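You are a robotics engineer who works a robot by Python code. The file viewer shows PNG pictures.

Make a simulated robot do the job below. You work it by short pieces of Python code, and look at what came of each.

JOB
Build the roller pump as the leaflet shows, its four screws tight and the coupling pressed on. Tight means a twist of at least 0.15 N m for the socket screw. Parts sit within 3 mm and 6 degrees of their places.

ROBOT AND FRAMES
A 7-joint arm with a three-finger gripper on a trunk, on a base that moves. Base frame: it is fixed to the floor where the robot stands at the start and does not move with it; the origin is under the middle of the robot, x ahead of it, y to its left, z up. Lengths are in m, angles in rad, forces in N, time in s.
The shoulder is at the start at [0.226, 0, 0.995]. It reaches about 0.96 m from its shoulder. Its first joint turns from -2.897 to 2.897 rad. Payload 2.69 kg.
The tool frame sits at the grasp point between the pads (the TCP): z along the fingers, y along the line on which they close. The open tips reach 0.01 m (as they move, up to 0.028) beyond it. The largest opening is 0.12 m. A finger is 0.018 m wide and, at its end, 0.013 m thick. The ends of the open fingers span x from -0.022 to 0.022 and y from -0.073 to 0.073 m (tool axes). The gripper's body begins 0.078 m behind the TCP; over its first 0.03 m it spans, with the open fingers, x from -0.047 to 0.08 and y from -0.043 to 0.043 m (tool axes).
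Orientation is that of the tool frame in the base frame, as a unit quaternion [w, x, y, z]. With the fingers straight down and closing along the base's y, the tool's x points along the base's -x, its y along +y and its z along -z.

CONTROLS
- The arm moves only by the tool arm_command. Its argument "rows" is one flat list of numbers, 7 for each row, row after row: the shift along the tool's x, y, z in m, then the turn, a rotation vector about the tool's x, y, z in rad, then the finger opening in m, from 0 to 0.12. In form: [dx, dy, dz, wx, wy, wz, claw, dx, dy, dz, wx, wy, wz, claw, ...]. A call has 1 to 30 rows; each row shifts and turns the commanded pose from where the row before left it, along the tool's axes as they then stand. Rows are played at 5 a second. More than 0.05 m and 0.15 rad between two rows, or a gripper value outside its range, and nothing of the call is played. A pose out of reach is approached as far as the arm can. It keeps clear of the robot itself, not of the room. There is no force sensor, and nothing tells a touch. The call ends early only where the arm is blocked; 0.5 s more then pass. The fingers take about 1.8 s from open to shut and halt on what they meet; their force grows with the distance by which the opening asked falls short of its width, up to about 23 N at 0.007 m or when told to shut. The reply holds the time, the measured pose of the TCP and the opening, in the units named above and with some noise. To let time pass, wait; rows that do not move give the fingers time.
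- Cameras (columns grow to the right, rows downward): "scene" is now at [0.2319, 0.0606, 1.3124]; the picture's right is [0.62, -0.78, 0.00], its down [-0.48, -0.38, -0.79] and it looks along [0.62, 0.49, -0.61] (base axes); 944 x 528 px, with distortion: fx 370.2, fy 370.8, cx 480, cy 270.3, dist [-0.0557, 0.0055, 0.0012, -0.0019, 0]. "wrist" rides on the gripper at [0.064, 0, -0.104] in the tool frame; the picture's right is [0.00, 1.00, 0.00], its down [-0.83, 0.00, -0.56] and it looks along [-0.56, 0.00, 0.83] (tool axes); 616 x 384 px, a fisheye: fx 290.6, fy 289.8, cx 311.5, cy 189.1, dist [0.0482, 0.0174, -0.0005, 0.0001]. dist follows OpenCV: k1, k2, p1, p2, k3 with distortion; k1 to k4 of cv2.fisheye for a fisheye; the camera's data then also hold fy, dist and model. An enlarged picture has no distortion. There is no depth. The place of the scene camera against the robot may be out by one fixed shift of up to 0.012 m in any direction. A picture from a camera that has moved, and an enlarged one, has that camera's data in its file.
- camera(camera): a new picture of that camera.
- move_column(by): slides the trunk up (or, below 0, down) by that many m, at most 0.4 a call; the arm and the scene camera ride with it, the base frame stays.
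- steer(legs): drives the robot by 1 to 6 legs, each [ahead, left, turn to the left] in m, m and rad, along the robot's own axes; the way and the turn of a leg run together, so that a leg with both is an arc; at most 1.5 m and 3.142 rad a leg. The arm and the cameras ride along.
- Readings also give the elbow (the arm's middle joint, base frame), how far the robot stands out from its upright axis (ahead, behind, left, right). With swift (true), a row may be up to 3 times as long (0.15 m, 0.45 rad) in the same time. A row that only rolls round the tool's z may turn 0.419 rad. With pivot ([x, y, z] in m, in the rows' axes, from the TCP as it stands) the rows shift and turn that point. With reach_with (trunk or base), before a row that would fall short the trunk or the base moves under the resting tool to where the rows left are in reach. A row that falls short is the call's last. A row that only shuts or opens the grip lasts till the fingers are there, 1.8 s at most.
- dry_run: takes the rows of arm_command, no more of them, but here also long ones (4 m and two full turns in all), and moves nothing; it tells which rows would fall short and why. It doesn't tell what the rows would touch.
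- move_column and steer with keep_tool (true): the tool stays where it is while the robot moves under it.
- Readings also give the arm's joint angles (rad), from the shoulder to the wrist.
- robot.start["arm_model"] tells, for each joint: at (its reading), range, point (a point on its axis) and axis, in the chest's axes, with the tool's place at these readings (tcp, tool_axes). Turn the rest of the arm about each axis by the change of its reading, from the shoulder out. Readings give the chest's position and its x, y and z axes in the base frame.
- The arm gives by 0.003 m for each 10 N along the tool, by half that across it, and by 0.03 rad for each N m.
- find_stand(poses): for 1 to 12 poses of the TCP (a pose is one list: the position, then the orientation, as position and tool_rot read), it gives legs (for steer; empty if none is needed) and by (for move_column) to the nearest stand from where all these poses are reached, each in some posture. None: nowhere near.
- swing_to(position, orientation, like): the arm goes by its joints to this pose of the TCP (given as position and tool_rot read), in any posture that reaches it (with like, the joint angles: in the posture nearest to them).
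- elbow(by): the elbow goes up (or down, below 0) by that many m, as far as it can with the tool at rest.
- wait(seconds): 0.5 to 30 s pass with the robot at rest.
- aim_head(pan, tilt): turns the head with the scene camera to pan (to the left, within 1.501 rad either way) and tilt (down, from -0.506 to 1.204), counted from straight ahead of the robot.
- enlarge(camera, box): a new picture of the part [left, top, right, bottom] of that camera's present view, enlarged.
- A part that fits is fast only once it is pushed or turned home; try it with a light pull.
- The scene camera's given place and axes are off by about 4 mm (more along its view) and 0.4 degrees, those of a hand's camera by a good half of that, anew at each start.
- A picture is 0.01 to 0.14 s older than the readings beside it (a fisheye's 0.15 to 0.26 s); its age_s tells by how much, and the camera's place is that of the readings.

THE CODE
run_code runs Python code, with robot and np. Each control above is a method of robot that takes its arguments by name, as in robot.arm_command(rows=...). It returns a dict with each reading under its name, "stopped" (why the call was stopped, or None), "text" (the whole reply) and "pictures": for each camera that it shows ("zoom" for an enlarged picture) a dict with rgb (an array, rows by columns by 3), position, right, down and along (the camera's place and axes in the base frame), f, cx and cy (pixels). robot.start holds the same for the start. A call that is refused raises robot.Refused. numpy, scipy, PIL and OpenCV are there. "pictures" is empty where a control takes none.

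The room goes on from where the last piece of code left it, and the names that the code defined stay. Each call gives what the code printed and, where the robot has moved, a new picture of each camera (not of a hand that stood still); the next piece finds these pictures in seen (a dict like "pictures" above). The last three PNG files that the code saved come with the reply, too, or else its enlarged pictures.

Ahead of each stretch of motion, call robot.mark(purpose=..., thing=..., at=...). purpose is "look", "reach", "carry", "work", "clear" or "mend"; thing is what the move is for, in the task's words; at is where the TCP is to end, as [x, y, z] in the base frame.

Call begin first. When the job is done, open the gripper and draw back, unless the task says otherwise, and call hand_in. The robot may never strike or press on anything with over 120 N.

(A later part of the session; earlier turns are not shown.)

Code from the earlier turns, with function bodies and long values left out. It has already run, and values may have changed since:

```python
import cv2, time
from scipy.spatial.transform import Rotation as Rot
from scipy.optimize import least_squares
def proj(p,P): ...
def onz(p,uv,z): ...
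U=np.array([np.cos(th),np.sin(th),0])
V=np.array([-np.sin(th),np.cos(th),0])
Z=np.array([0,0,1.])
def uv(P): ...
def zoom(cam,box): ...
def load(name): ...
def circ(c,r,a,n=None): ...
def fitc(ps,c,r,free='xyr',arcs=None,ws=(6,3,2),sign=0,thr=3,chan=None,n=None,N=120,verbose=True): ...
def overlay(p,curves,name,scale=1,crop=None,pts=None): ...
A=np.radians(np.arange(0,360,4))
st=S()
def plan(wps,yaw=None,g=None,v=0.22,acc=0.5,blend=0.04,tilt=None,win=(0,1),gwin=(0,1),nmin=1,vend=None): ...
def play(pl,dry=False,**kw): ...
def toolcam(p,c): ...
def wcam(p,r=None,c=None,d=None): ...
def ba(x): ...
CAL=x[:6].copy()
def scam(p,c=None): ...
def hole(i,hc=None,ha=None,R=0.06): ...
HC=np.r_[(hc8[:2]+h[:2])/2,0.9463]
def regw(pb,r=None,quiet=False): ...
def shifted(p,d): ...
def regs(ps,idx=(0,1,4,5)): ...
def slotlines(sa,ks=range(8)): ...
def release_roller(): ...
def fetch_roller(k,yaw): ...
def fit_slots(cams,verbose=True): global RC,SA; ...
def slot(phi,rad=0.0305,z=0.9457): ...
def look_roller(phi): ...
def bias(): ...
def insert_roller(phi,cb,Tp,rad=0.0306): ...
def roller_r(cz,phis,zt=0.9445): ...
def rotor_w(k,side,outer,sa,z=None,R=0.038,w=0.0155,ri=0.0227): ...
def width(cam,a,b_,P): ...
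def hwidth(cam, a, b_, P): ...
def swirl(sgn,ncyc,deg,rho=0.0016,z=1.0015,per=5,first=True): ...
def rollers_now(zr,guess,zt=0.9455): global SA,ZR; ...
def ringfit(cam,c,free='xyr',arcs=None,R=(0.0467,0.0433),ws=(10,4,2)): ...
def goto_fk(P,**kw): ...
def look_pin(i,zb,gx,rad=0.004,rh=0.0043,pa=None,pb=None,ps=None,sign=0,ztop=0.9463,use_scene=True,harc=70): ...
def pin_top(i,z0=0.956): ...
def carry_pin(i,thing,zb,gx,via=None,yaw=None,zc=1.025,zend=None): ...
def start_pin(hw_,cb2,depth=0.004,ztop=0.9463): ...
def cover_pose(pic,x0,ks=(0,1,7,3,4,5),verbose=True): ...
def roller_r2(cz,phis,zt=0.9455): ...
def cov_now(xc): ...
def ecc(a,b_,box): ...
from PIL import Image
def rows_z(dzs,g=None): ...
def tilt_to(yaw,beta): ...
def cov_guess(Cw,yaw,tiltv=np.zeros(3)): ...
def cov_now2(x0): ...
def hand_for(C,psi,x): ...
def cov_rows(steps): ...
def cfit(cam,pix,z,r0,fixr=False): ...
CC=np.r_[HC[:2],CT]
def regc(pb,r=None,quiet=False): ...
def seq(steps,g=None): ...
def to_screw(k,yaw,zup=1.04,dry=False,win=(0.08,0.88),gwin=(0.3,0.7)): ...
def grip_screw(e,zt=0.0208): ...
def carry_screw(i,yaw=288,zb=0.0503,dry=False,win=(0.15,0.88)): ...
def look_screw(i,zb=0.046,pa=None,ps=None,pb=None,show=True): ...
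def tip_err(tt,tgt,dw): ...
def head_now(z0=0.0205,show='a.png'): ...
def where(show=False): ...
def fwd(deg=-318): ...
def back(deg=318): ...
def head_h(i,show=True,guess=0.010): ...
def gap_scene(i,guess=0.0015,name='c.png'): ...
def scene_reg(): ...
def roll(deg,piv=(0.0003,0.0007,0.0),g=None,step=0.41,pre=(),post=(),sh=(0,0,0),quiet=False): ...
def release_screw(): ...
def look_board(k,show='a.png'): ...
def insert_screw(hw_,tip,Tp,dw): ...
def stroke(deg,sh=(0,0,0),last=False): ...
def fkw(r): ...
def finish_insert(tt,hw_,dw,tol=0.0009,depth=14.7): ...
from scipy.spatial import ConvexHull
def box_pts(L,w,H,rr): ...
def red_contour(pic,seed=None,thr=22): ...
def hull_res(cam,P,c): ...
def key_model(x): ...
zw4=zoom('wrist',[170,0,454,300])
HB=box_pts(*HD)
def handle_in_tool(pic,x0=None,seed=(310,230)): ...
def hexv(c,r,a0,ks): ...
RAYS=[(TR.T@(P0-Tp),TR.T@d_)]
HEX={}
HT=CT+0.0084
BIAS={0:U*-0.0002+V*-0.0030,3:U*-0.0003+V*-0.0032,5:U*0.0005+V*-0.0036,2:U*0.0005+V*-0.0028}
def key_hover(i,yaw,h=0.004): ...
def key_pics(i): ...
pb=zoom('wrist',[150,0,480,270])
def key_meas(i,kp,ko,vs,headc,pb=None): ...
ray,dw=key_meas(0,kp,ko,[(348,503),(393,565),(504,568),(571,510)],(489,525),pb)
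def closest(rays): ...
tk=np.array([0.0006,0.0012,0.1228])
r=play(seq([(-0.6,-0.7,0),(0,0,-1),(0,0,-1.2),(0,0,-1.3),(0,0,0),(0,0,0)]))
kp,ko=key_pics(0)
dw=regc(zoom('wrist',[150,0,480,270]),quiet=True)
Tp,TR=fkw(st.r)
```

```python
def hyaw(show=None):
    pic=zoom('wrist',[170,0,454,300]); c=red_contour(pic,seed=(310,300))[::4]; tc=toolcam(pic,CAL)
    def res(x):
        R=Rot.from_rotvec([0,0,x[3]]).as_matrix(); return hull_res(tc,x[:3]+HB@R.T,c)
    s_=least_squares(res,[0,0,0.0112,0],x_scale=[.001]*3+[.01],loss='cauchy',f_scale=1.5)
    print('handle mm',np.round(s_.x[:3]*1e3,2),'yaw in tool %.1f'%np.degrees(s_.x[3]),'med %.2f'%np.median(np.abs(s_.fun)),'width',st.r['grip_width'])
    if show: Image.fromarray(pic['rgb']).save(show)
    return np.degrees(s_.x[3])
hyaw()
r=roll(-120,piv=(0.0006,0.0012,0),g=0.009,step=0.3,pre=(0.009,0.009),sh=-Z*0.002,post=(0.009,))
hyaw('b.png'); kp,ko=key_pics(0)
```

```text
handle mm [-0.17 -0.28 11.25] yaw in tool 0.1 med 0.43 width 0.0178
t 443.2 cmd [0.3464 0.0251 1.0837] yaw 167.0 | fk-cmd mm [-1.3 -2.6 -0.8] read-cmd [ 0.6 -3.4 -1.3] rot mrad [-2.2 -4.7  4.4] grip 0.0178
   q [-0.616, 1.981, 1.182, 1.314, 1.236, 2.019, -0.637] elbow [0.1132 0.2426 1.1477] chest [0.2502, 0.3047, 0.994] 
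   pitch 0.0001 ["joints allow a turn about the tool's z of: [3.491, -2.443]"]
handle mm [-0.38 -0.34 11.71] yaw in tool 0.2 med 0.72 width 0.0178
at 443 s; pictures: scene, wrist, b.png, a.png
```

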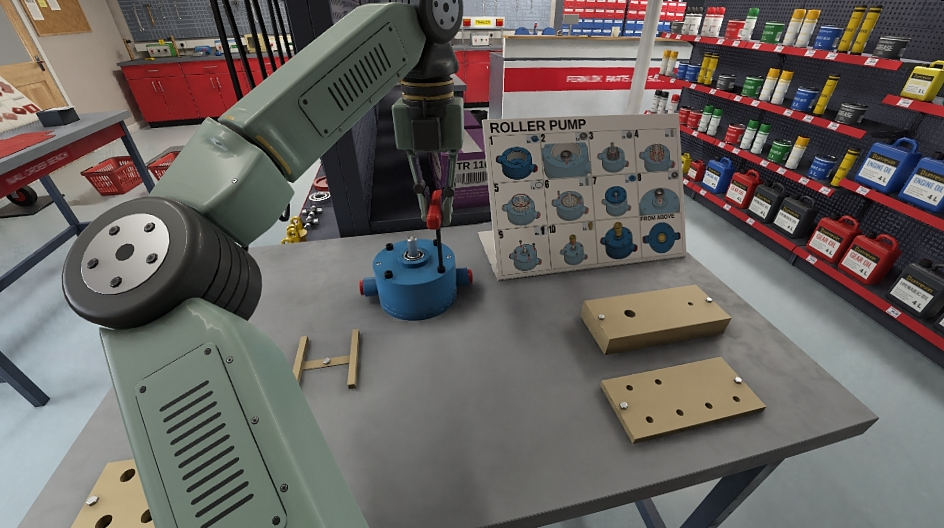

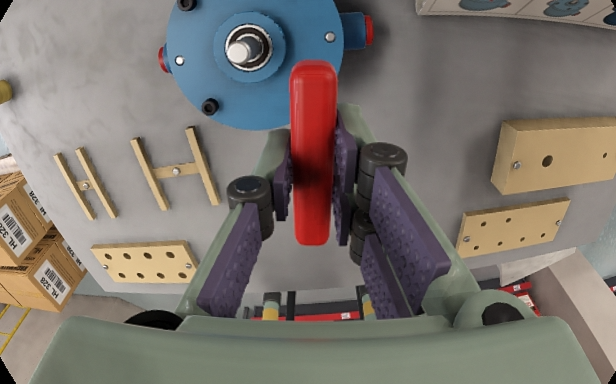

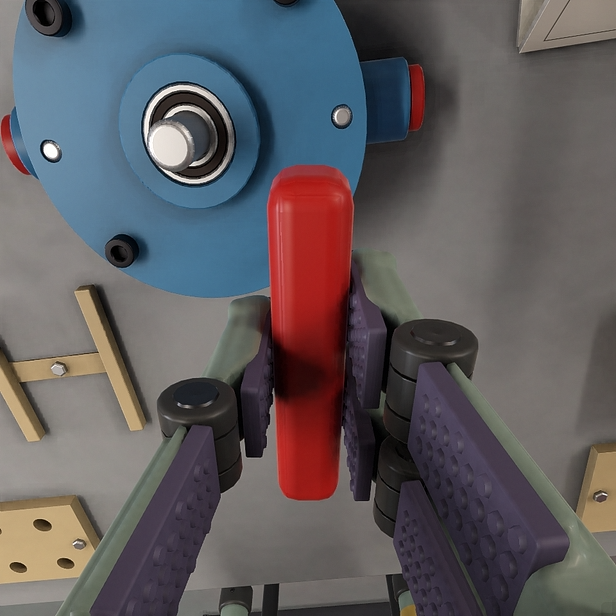

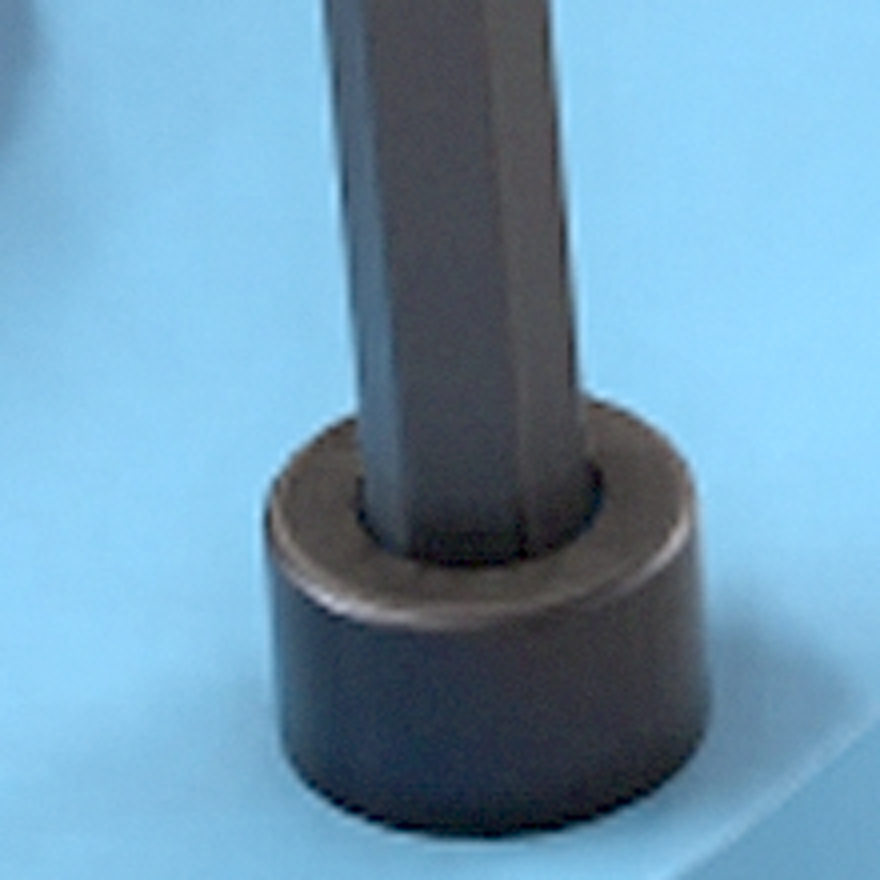

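```python
for k in range(4):
    r=roll(-30,piv=(0.0006,0.0012,0),g=0.009,step=0.2,post=(0.009,))
    a=hyaw('b.png')
    if abs(a)>1.5 or r['grip_width']>0.0186: break
kp,ko=key_pics(0)
```

```text
t 444.3 cmd [0.3471 0.0251 1.0837] yaw 137.0 | fk-cmd mm [-1.6 -2.8  0.1] read-cmd [-1.8 -1.6 -1.4] rot mrad [-0.5 -3.   6.9] grip 0.0178
   q [-0.618, 1.988, 1.194, 1.314, 1.227, 2.011, -0.113] elbow [0.1091 0.2449 1.1543] chest [0.2497, 0.3056, 0.9965] 
   pitch 0.0 ["joints allow a turn about the tool's z of: [2.967, -2.967]"]
handle mm [-0.29 -0.3  11.6 ] yaw in tool 0.3 med 0.55 width 0.0178
t 445.6 cmd [0.3477 0.0247 1.0837] yaw 107.0 | fk-cmd mm [-2.  -3.3 -0.1] read-cmd [ 0.1 -1.9 -1.3] rot mrad [ 4.9 -3.4  4.8] grip 0.0178
   q [-0.614, 1.995, 1.201, 1.309, 1.225, 2.011, 0.415] elbow [0.1098 0.2412 1.1534] chest [0.2495, 0.306, 0.995] 
   pitch 0.0001 ["joints allow a turn about the tool's z of: [2.443, -3.491]"]
handle mm [-0.22 -0.27 11.54] yaw in tool -0.0 med 0.37 width 0.0178
t 446.7 cmd [0.348  0.0241 1.0837] yaw 77.0 | fk-cmd mm [-1.6 -2.8 -0.3] read-cmd [ 0.1 -1.4 -1.3] rot mrad [ 1.4 -2.5 14.1] grip 0.0184
   q [-0.613, 1.991, 1.199, 1.307, 1.227, 2.011, 0.93] elbow [0.1098 0.2412 1.1534] chest [0.249, 0.3045, 0.9955] 
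   pitch 0.0002 ["joints allow a turn about the tool's z of: [1.92, -4.014]"]
handle mm [-0.03 -0.22 11.22] yaw in tool -0.5 med 0.36 width 0.0184
t 447.8 cmd [0.348  0.0234 1.0837] yaw 47.0 | fk-cmd mm [-2.1 -3.2 -1.1] read-cmd [-2.4 -2.4 -1.8] rot mrad [ 6.6 -3.3 16.9] grip 0.0184
   q [-0.611, 1.998, 1.206, 1.307, 1.223, 2.009, 1.45] elbow [0.1088 0.2418 1.1537] chest [0.2497, 0.3058, 0.9938] 
   pitch 0.0003 ["joints allow a turn about the tool's z of: [1.396, -4.538]"]
handle mm [ 0.06 -0.28 11.2 ] yaw in tool -1.0 med 0.45 width 0.0184
at 448 s; pictures: scene, wrist, b.png, a.png
```

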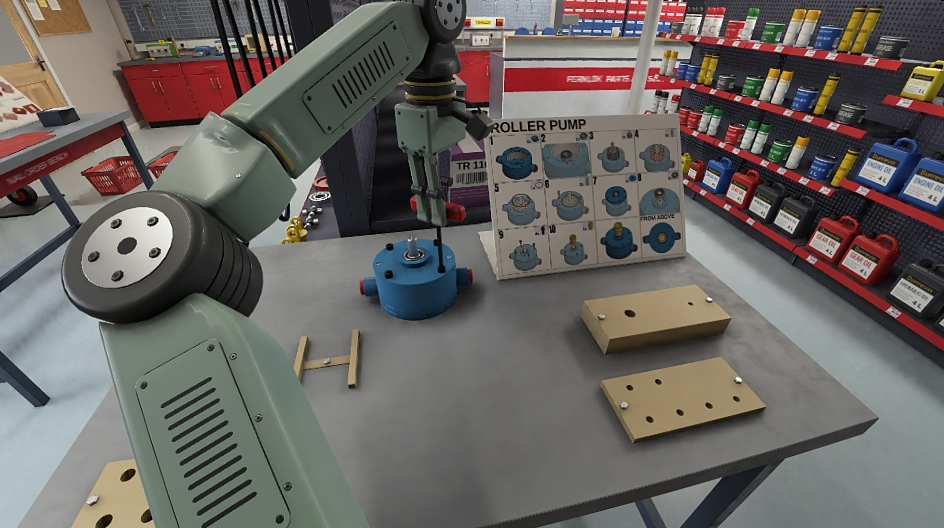

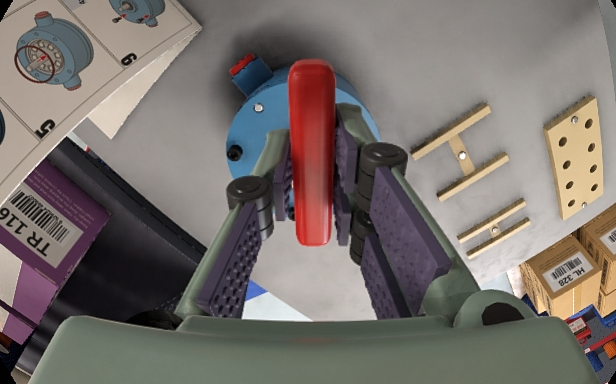

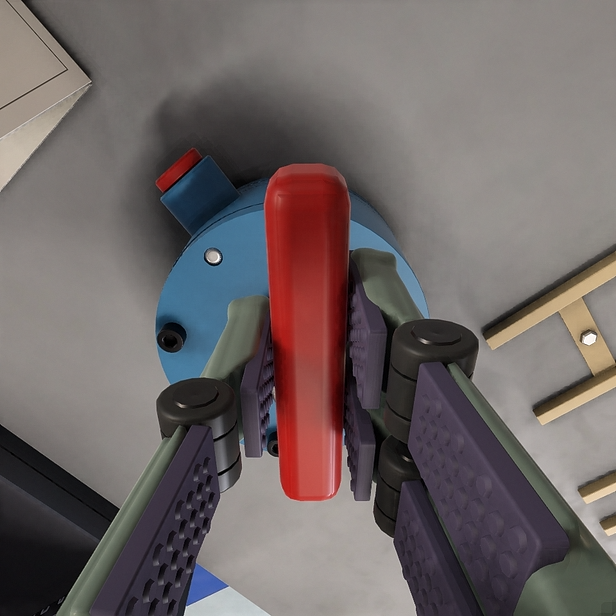

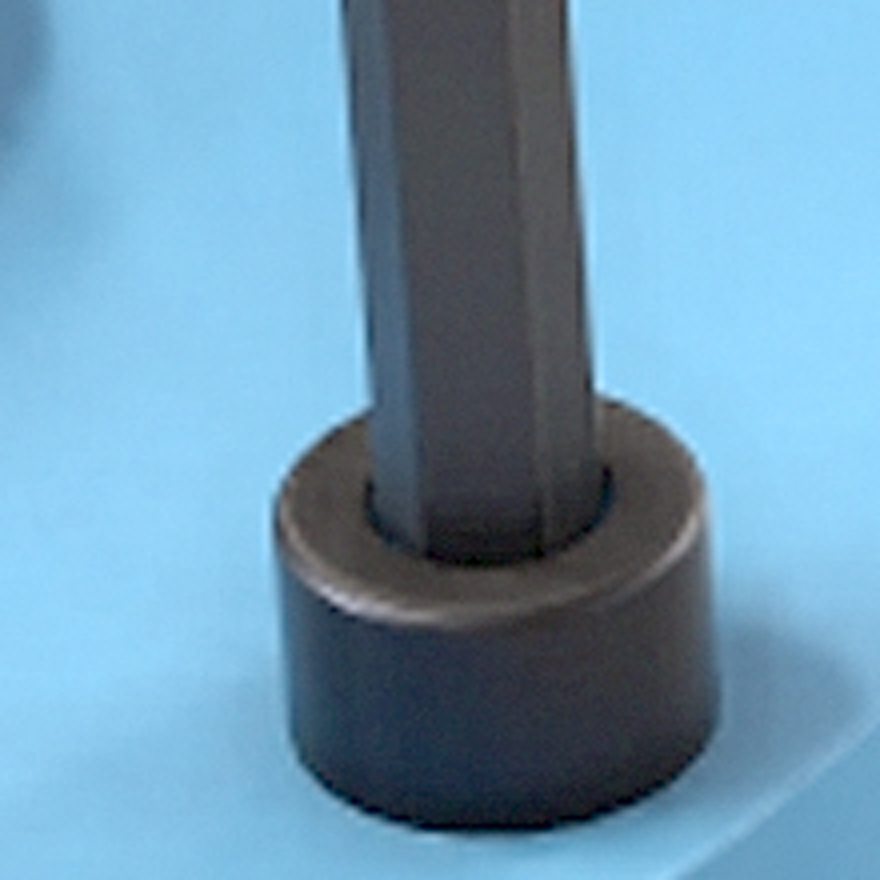

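```python
def hole_in_tool(i):
    pb=zoom('wrist',[150,0,480,270]); dw=regc(pb,quiet=True); Tp,TR=fkw(st.r); e=TR.T@(np.r_[hole(i)[:2],HT-0.005]-Tp-dw)
    print('dw',np.round(1e3*np.array([dw@U,dw@V,dw[2]]),2),'socket bottom in tool',np.round(e*1e3,2)); return e
hole_in_tool(0)
def key_move(j,yaw,via=(),h=0.003,zc=0.016):
    y0=st.yaw; robot.mark(purpose='clear',thing='screw',at=[float(x) for x in st.p+Z*0.012])
    pl=[(st.p.copy(),y0+3,st.tilt,st.g),(st.p+Z*0.003,y0+3,st.tilt,st.g),(st.p+Z*0.009,y0+3,st.tilt,st.g)]
    hov=key_hover(j,yaw,h); sv=(st.p.copy(),st.yaw); st.p,st.yaw=pl[-1][0].copy(),y0+3
    zt=hov[2]+zc
    pl+=plan([np.r_[st.p[:2],zt]]+[np.r_[v_[:2],zt] for v_ in via]+[np.r_[hov[:2],zt],hov],yaw=yaw,blend=[0.012]+[0.05]*len(via)+[0.012],v=0.12,acc=0.3,win=(0.0,0.93))
    st.p,st.yaw=sv; print(len(pl))
    robot.mark(purpose='carry',thing='hex key',at=[float(x) for x in hov])
    r=play(pl+[pl[-1]]*max(0,min(4,30-len(pl)))); print([l for l in r['text'].split('\n') if 'allow' in l]); return r
tk=np.array([0.0008,0.0012,0.1226])
mid=HC+(U*-0.042+V*0.042)
r=key_move(3,233.6,via=[mid])
kp,ko=key_pics(3)
dw=regc(zoom('wrist',[150,0,480,270]),quiet=True); Tp,TR=fkw(st.r); print('dw',dw,'tip by model',np.round(1e3*(uv(Tp+dw+TR@tk)-uv(np.r_[hole(3)[:2],HT])),2))
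```

```text
dw [-1.2   3.22  0.5 ] socket bottom in tool [  1.35  -3.34 122.18]
27
t 453.8 cmd [0.4325 0.1069 1.0925] yaw 233.6 | fk-cmd mm [-1.8 -2.8 -1. ] read-cmd [-0.6 -1.8 -1.3] rot mrad [ 0.8 -4.4  4. ] grip 0.0182
   q [-0.51, 2.157, 1.646, 0.822, 1.079, 1.904, -1.316] elbow [0.109  0.1966 1.1929] chest [0.2496, 0.3057, 0.9949] 
["joints allow a turn about the tool's z of: [4.363, -1.571]"]
dw [ 0.0005 -0.0017  0.0002] tip by model [-1.04 -1.26  3.26]
at 454 s; pictures: scene, wrist, a.png
```

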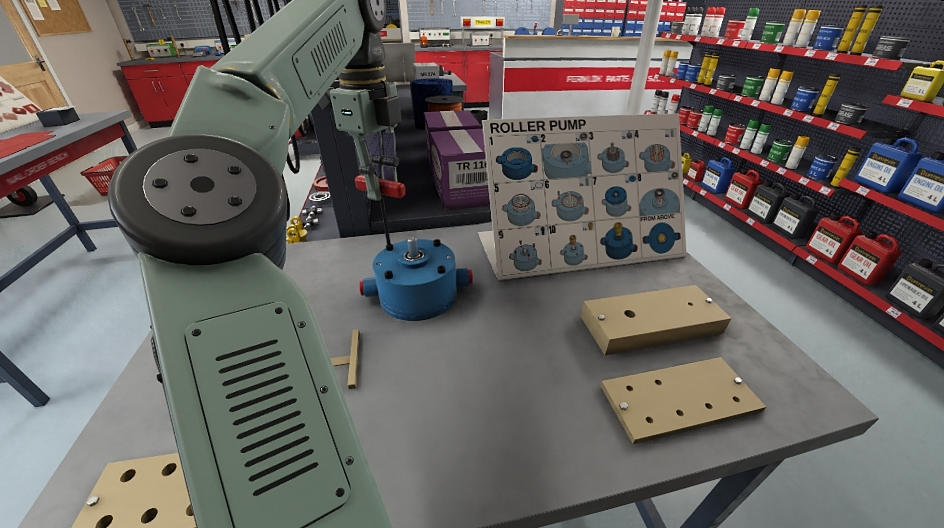

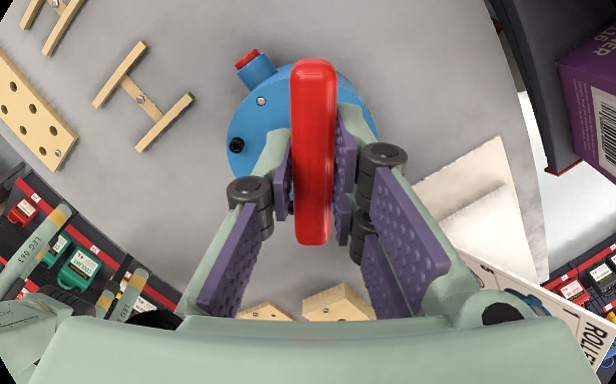

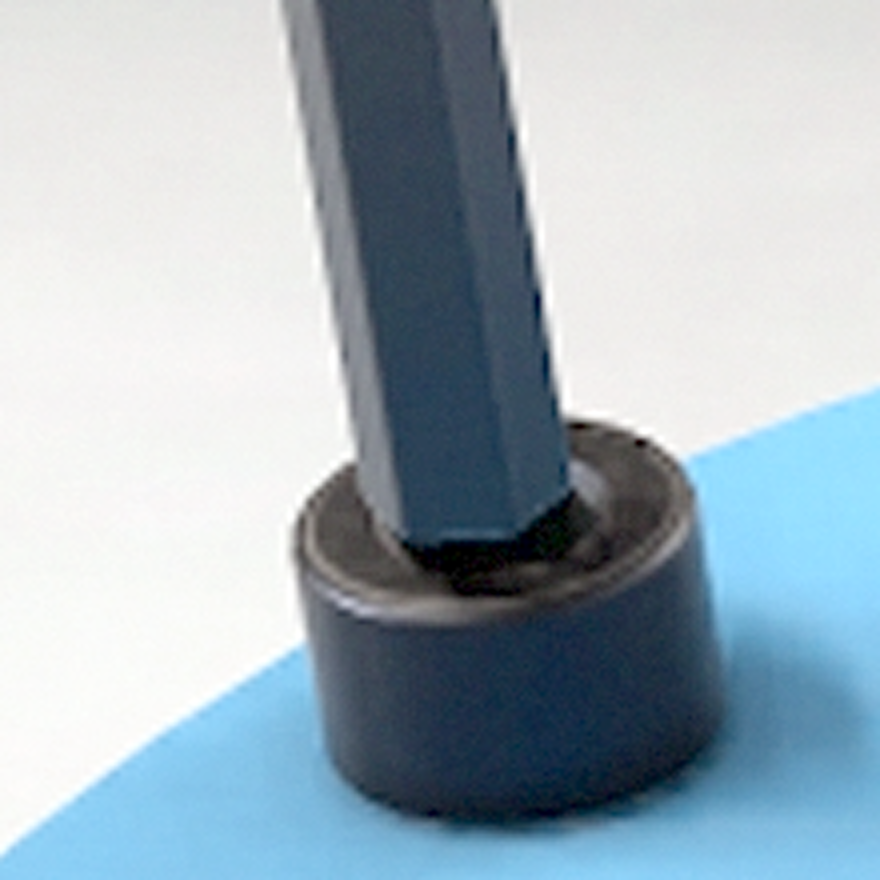

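```python
ray,dw=key_meas(3,kp,ko,[(360,500),(410,545),(520,537),(572,487)],(495.5,520)); print(ray); RAYS.append(ray)
pb=zoom('wrist',[150,0,480,270]); cwb=wcam(pb); h,_=fitc(cwb,CC,0.07,free='xyz',ws=(10,4,2),chan=[-1,0,1],thr=4,sign=-1)
overlay(cwb,[circ(h,0.07,A)],'b.png',1.5); hyaw()
```

```text
dw [-0.08 -1.77  0.24] tip by scene at model height: du,dv mm [-3.68  0.48] height 3.26 hex err 3.2 res 0.6
   tip by model: du,dv [-1.03 -1.26  3.26]
(array([ 0.0006, -0.002 ,  0.1226]), array([0.5551, 0.6535, 0.5146]))
uvz [0.3902 0.0641 0.9573] r 0.07000 n 48 med 0.10 inl 0.92
handle mm [ 0.23 -0.2  11.46] yaw in tool -0.0 med 0.50 width 0.0182
at 454 s; pictures: b.png
```

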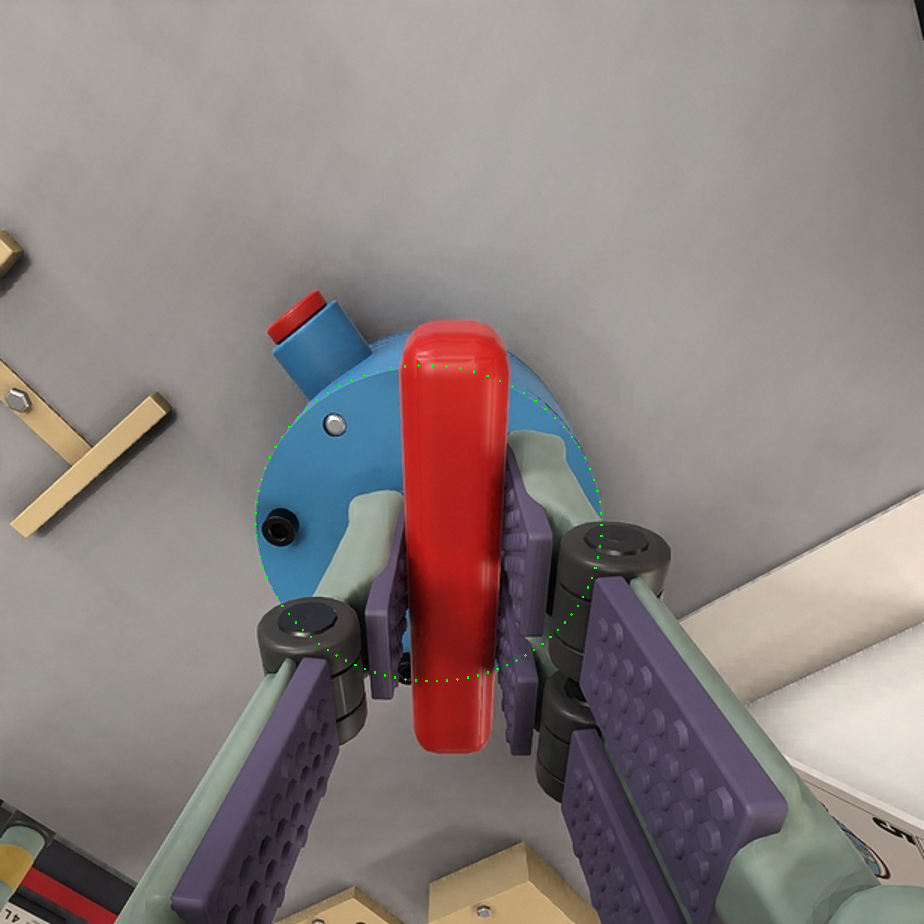

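```python
import glob,json
fs=sorted(glob.glob('pics/*_zoom.json'),key=lambda s:int(s.split('/')[1].split('_')[0]))[-30:]
cand=[]
for f_ in fs:
    nm=f_[5:-5]; p_=load(nm)
    if p_['rgb'].shape[:2]==(616,616) and abs(p_['f']-zw4['f'])<1: cand.append((nm,p_))
def edges_lr(p_):
    im=p_['rgb'].astype(float); s=(im[...,0]-im[...,1])/(im.sum(2)+30); out=[]
    for y in (172,180,195,215,235,470,485):
        row=s[y-1:y+2].mean(0); g=np.gradient(cv2.GaussianBlur(row[None],(0,0),1.0)[0])
        def pk(a,b,sg):
            k=a+np.argmax(sg*g[a:b]); w=np.clip(sg*g[k-2:k+3],0,None)**2; return (np.arange(k-2,k+3)*w).sum()/w.sum()
        out.append((pk(255,300,1)+pk(320,365,-1))/2)
    col=s[:,300:316].mean(1); g=np.gradient(cv2.GaussianBlur(col[None],(0,0),1.0)[0])
    def pk(a,b,sg):
        k=a+np.argmax(sg*g[a:b]); w=np.clip(sg*g[k-2:k+3],0,None)**2; return (np.arange(k-2,k+3)*w).sum()/w.sum()
    return np.round(out,1),round(pk(150,175,1),1),round(pk(490,510,-1),1)
print('lifted',edges_lr(zw4))
for nm,p_ in cand: print(nm,edges_lr(p_))
tc=toolcam(zw4,CAL)
def sim(rx,ry,piv=0.018):
    R=Rot.from_rotvec([rx,ry,0]).as_matrix(); P=(np.array([0,-0.0003,0.0115])+HB-[0,0,piv])@R.T+[0,0,piv]; q=proj(tc,P); h=q[ConvexHull(q).vertices]
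    out=[]
    for y in (172,180,195,215,235,470,485):
        xs=[a[0]+(b[0]-a[0])*(y-a[1])/(b[1]-a[1]) for a,b in zip(h,np.roll(h,1,0)) if (a[1]-y)*(b[1]-y)<0]; out.append(np.mean(xs))
    return np.round(out,1),round(q[:,1].min(),1),round(q[:,1].max(),1),np.round(1e3*(R@[0,0,0.123-piv])[:2],1)
for a in ((0,0),(0.025,0),(0,0.015)): print(a,sim(*a))
```

```text
lifted (array([310.2, 312.6, 310. , 309.7, 309.6, 307.3, 307.3]), np.float64(163.1), np.float64(500.7))
669_zoom (array([310.2, 310. , 310. , 309.8, 309.5, 307.1, 307.1]), np.float64(163.2), np.float64(500.7))
672_zoom (array([310.2, 312.6, 310. , 309.7, 309.6, 307.3, 307.3]), np.float64(163.1), np.float64(500.7))
684_zoom (array([310.4, 312.5, 310.5, 310.2, 310.1, 307.9, 307.7]), np.float64(163.1), np.float64(496.5))
693_zoom (array([310.4, 312.8, 310.5, 310.2, 310.1, 307.7, 307.6]), np.float64(163.1), np.float64(501.7))
695_zoom (array([310.1, 309.8, 309.9, 309.6, 309.5, 307.9, 307.7]), np.float64(164.3), np.float64(499.7))
699_zoom (array([310.7, 310.3, 309.7, 309.6, 309.5, 307.5, 307.5]), np.float64(164.4), np.float64(499.8))
701_zoom (array([309.8, 306.8, 309.3, 309.1, 309. , 307.9, 307.8]), np.float64(163.9), np.float64(500.2))
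703_zoom (array([308.4, 305.6, 308. , 308.1, 308.2, 309. , 309.2]), np.float64(163.0), np.float64(500.8))
705_zoom (array([305.6, 303.5, 306.4, 306.8, 306.9, 310.1, 310.4]), np.float64(162.8), np.float64(500.3))
715_zoom (array([309.6, 307.5, 309.9, 309.9, 309.9, 308.5, 308.6]), np.float64(162.2), np.float64(499.0))
(0, 0) (array([309.3, 309.5, 309.5, 309.6, 309.5, 307.8, 307.7]), np.float64(163.0), np.float64(500.6), array([0., 0.]))
(0.025, 0) (array([309.5, 309.8, 310.8, 311. , 310.8, 308.7, 308.6]), np.float64(163.1), np.float64(500.7), array([ 0. , -2.6]))
(0, 0.015) (array([309.4, 309.5, 309.6, 309.6, 309.5, 307.8, 307.7]), np.float64(163.6), np.float64(499.6), array([1.6, 0. ]))
at 454 s; pictures: none, as the robot has not moved
```

```python
tk=np.array([0.0019,-0.0004,0.1238])
robot.mark(purpose='work',thing='screw',at=[float(x) for x in st.p-Z*0.007])
pl=seq([(1.3,-0.7,0),(0,0,-0.6),(0,0,-0.8),(0,0,0),(0,0,0)]); pl=[(p,y-2,t_,g) for p,y,t_,g in pl]
r=play(pl); print('pitch',r['chest axes'][0][2])
def tipm(i,dw=None):
    d=regc(zoom('wrist',[150,0,480,270]),quiet=True) if dw is None else dw; Tp,TR=fkw(st.r); print('dw',np.round(1e3*np.array([d@U,d@V,d[2]]),2),'tip by model',np.round(1e3*(uv(Tp+d+TR@tk)-uv(np.r_[hole(i)[:2],HT])),2)); return d
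kp,ko=key_pics(3); tipm(3)
```

```text
t 454.9 cmd [0.4338 0.1062 1.0911] yaw 231.6 | fk-cmd mm [-1.6 -3.7 -1.4] read-cmd [-0.1 -1.3 -2.3] rot mrad [-2.5 -4.8  4.3] grip 0.0182
   q [-0.506, 2.152, 1.644, 0.819, 1.082, 1.902, -1.283] elbow [0.1116 0.196  1.19  ] chest [0.2496, 0.3057, 0.9949] 
pitch -0.0001
dw [-0.4  -0.13  0.6 ] tip by model [-0.42  0.18  0.63]
at 455 s; pictures: scene, wrist, a.png
```

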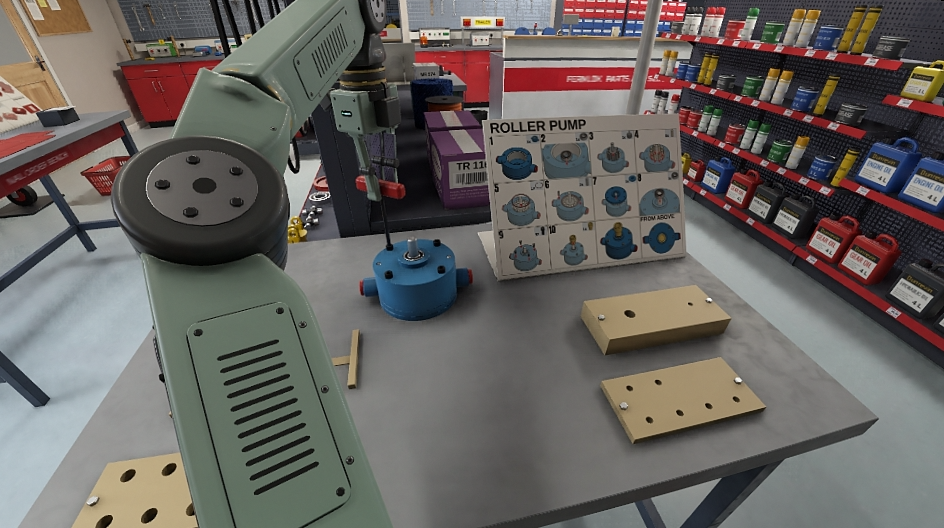

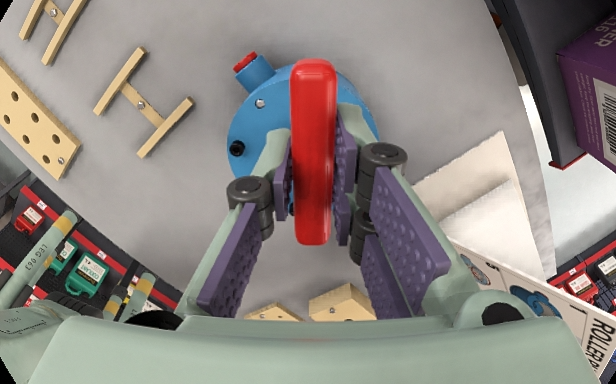

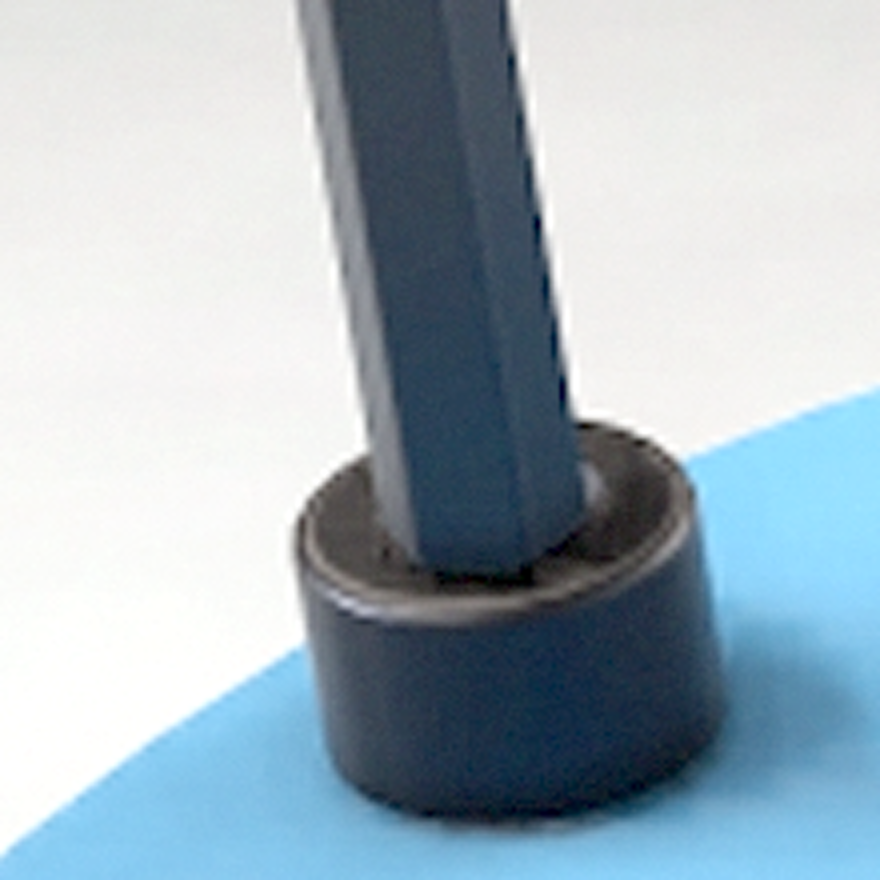

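```python
r=play(seq([(0.8,-0.4,0),(0,0,-0.8),(0,0,-1.2),(0,0,-1.3),(0,0,0),(0,0,0)])); print('pitch',r['chest axes'][0][2])
kp,ko=key_pics(3); tipm(3)
```

```text
t 456.2 cmd [0.4346 0.1058 1.0878] yaw 231.6 | fk-cmd mm [-1.5 -2.7 -0.2] read-cmd [-1.4 -1.  -0.2] rot mrad [-1.4 -4.6  7.2] grip 0.0182
   q [-0.506, 2.149, 1.646, 0.82, 1.084, 1.899, -1.285] elbow [0.1096 0.2002 1.1893] chest [0.2496, 0.3057, 0.9949] 
pitch 0.0
dw [ 0.11 -0.97  0.26] tip by model [ 0.96  0.07 -1.85]
at 456 s; pictures: scene, wrist, a.png
```

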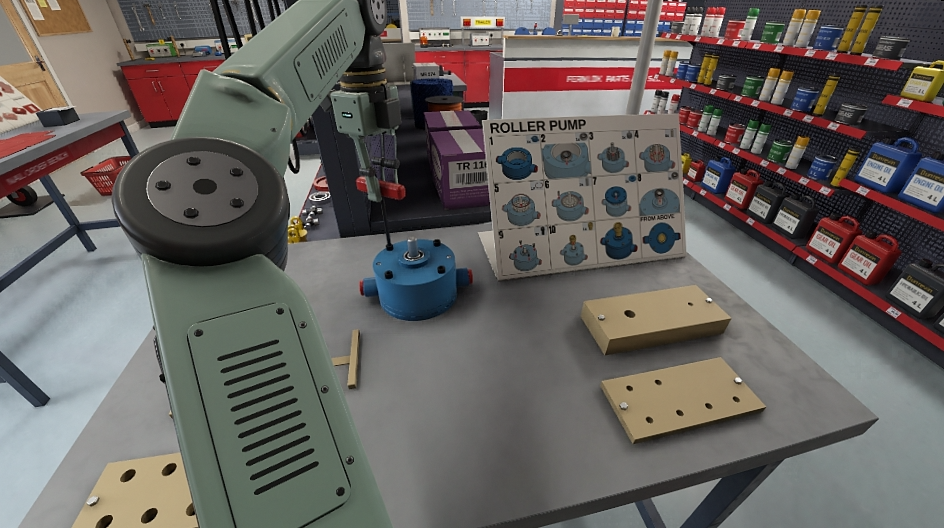

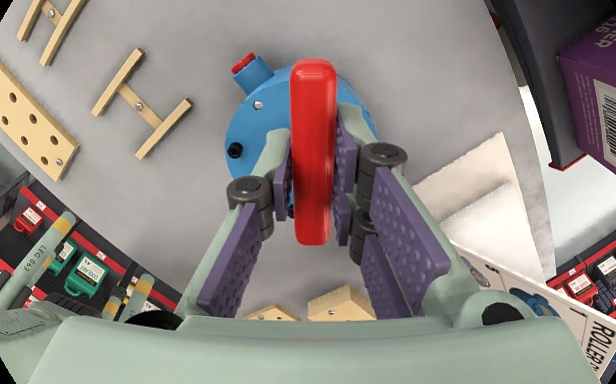

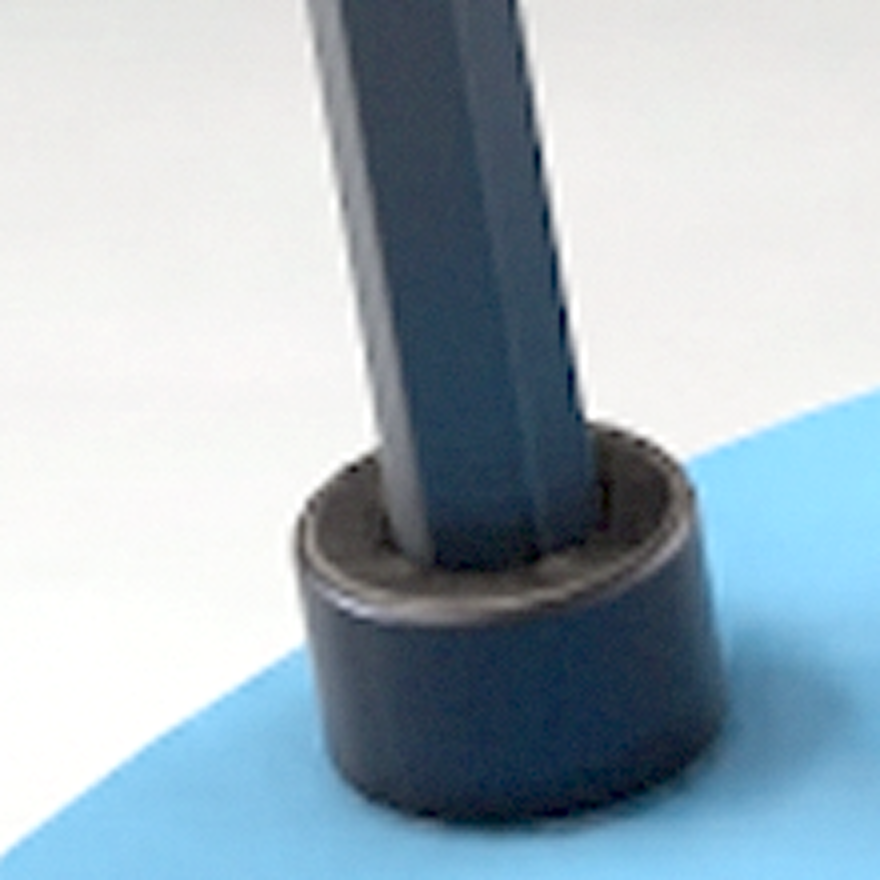

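```python
r=play(seq([(-0.3,0,-1.6),(0,0,-1.8)])); print('pitch',r['chest axes'][0][2]); tipm(3)
def lag():
    Tp,TR=fkw(st.r); e=Rot.from_matrix(TR@st.R.T).as_rotvec()[2]; print('   LAG mrad %.1f'%(1e3*e)); return e
r=roll(-200,piv=(0.0012,-0.0004,0),g=0.009,step=0.3,post=(0.009,)); lag(); hyaw('b.png'); kp,ko=key_pics(3)
```

```text
t 456.9 cmd [0.4343 0.1058 1.0844] yaw 231.6 | fk-cmd mm [-1.6 -3.  -0.3] read-cmd [-0.2 -1.  -0.1] rot mrad [ 1.5 -5.4  5.4] grip 0.0182
   q [-0.515, 2.147, 1.644, 0.84, 1.084, 1.89, -1.292] elbow [0.1093 0.1998 1.1912] chest [0.2496, 0.3057, 0.995] 
pitch 0.0
dw [ 0.47 -1.02  1.  ] tip by model [ 1.03  0.1  -4.6 ]
t 459.9 cmd [0.4355 0.108  1.0844] yaw 31.6 | fk-cmd mm [-2.  -2.2 -0.8] read-cmd [-1.  -2.6 -1.6] rot mrad [ 2.7 -1.9 15.6] grip 0.0181
   q [-0.504, 2.028, 1.386, 0.827, 1.337, 2.004, 2.155] elbow [0.1261 0.2079 1.1629] chest [0.2495, 0.3054, 0.995] 
   pitch 0.0002 ["joints allow a turn about the tool's z of: [0.698, -5.236]"]
   LAG mrad 15.6
handle mm [-0.24 -0.07 12.15] yaw in tool -0.5 med 0.68 width 0.0181
at 460 s; pictures: scene, wrist, b.png, a.png
```

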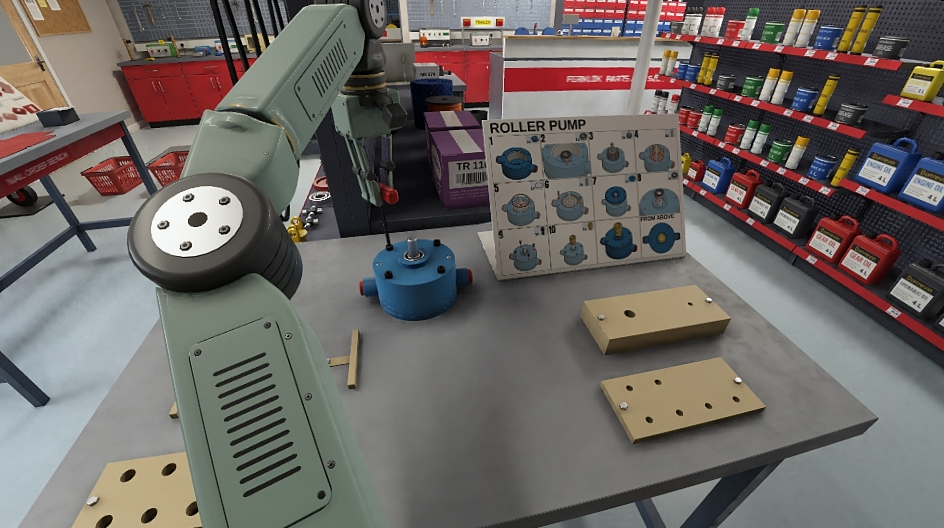

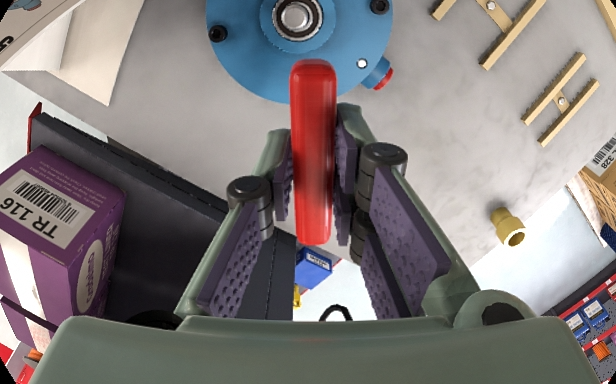

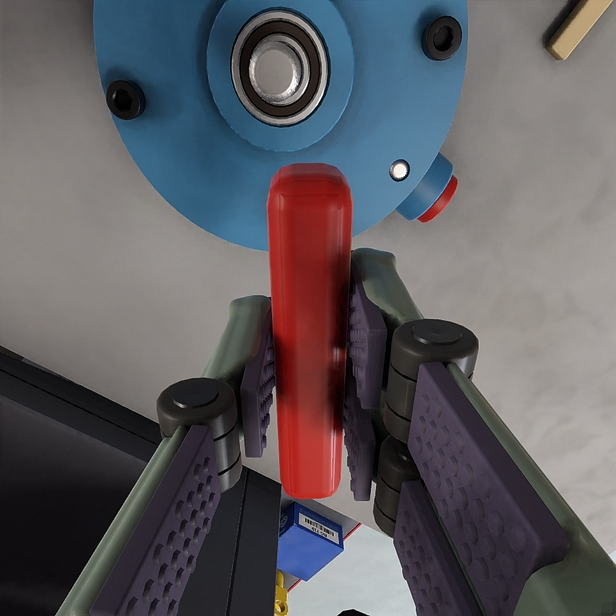

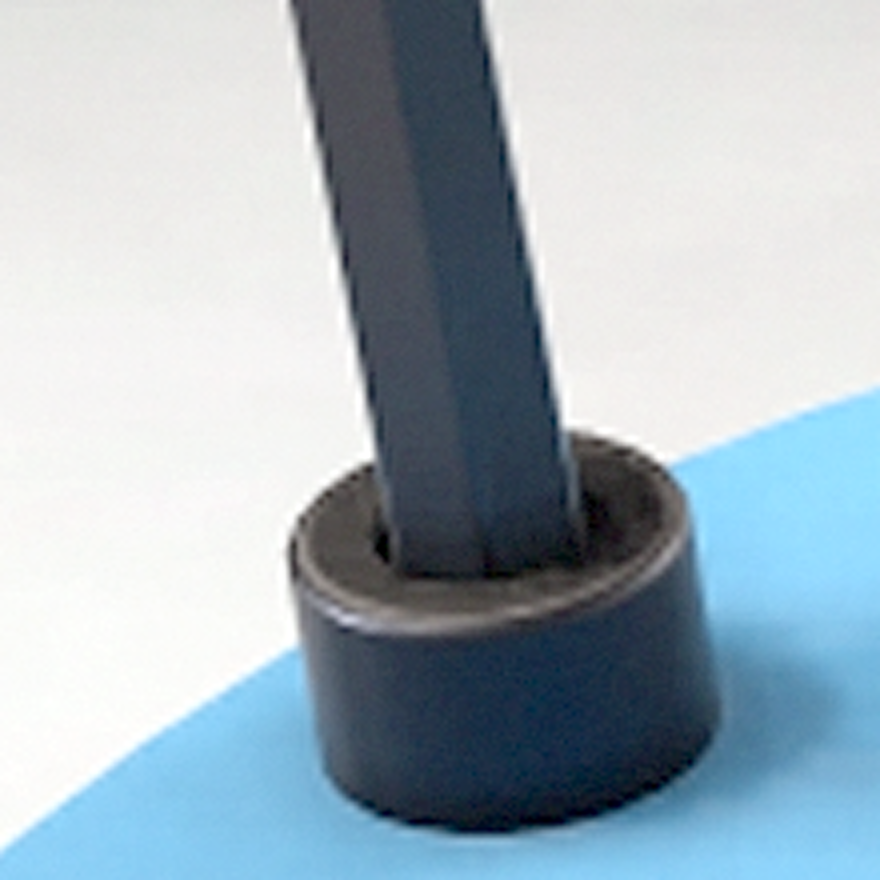

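```python
r=roll(-20,piv=(0.0012,-0.0004,0),g=0.009,step=0.2,post=(0.009,0.009)); lag(); hyaw('b.png'); hole_in_tool(3)
zc_=zoom('wrist',[480,185,550,265]); Image.fromarray(zc_['rgb']).save('c.png'); rcp2=st.r; Zcp2=zc_
```

```text
t 460.9 cmd [0.4358 0.1077 1.0844] yaw 11.6 | fk-cmd mm [-1.9 -3.7 -0.2] read-cmd [-1.6 -2.9  0.1] rot mrad [ 5.1 -2.5 22.4] grip 0.0181
   q [-0.497, 2.023, 1.372, 0.824, 1.354, 2.012, 2.494] elbow [0.1277 0.2039 1.1552] chest [0.2496, 0.3055, 0.9949] 
   pitch 0.0 ["joints allow a turn about the tool's z of: [0.349, -5.585]"]
   LAG mrad 22.4
handle mm [-0.27 -0.07 11.99] yaw in tool -0.9 med 0.76 width 0.0181
dw [ 1.28  0.2  -0.14] socket bottom in tool [  2.11  -0.63 123.14]
at 461 s; pictures: scene, wrist, b.png, c.png
```

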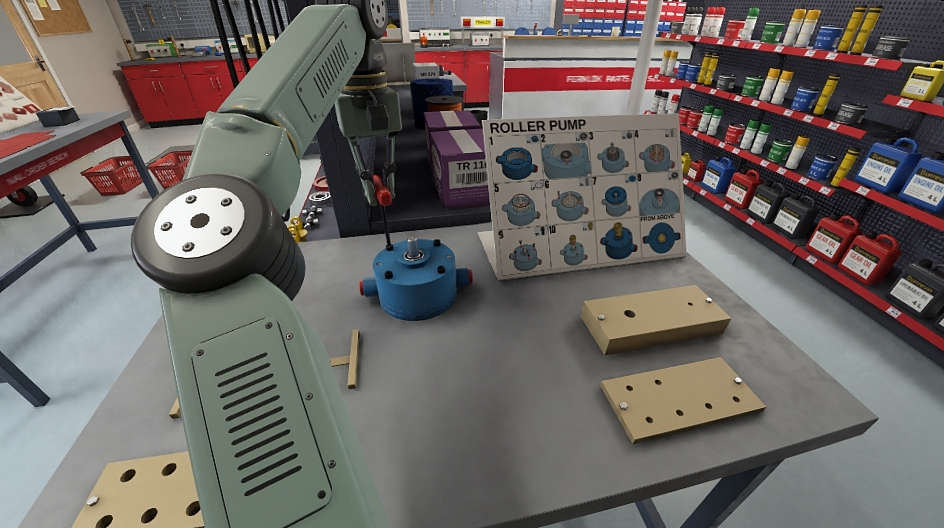

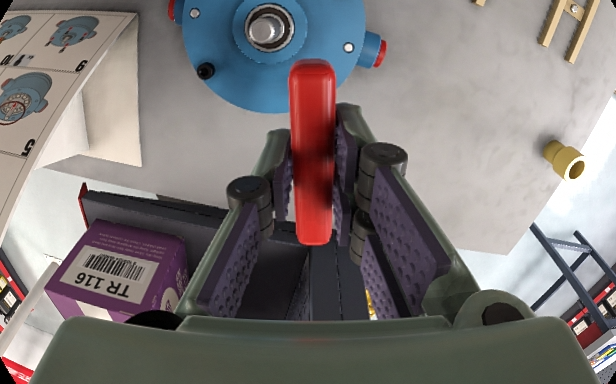

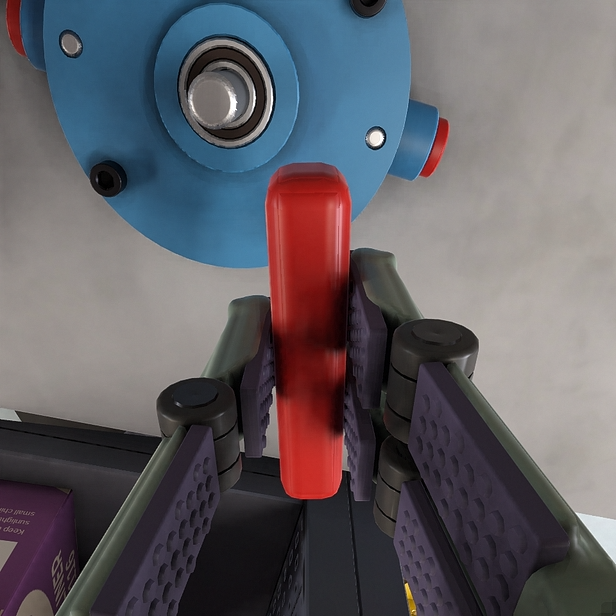

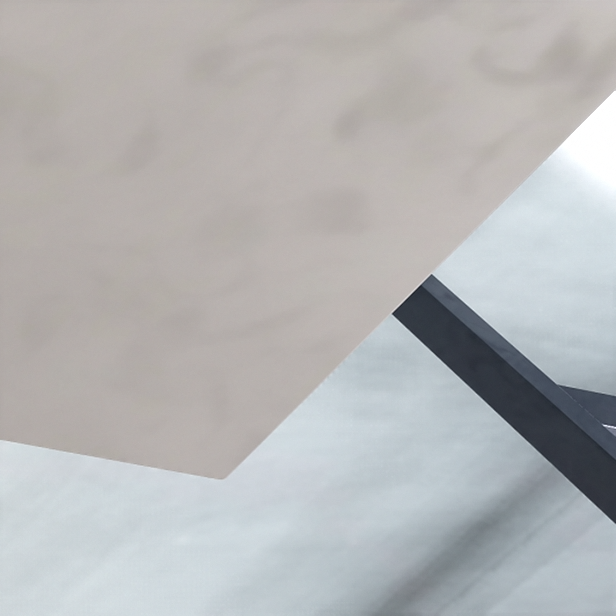

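```python
Zcp2=zoom('wrist',[530,125,600,195]); rcp2=st.r; Image.fromarray(Zcp2['rgb']).save('c.png')
tk=np.array([0.0020,-0.0004,0.1238])
BIAS[5]=U*-0.0010+V*-0.0042
r=key_move(5,213.5,h=0.0025)
kp,ko=key_pics(5); tipm(5)
```

```text
29
t 467.1 cmd [0.3483 0.1086 1.0932] yaw 213.5 | fk-cmd mm [-1.  -4.6 -2. ] read-cmd [ 0.2 -4.4 -2.6] rot mrad [ 2.1 -0.8  6.1] grip 0.0179
   q [-0.81, 2.119, 1.332, 1.293, 1.08, 1.915, -1.23] elbow [0.0625 0.2814 1.1896] chest [0.2497, 0.3057, 0.9946] 
["joints allow a turn about the tool's z of: [4.189, -1.745]"]
dw [-0.41 -0.76  1.32] tip by model [-0.31 -0.84  2.81]
at 467 s; pictures: scene, wrist, c.png, a.png
```

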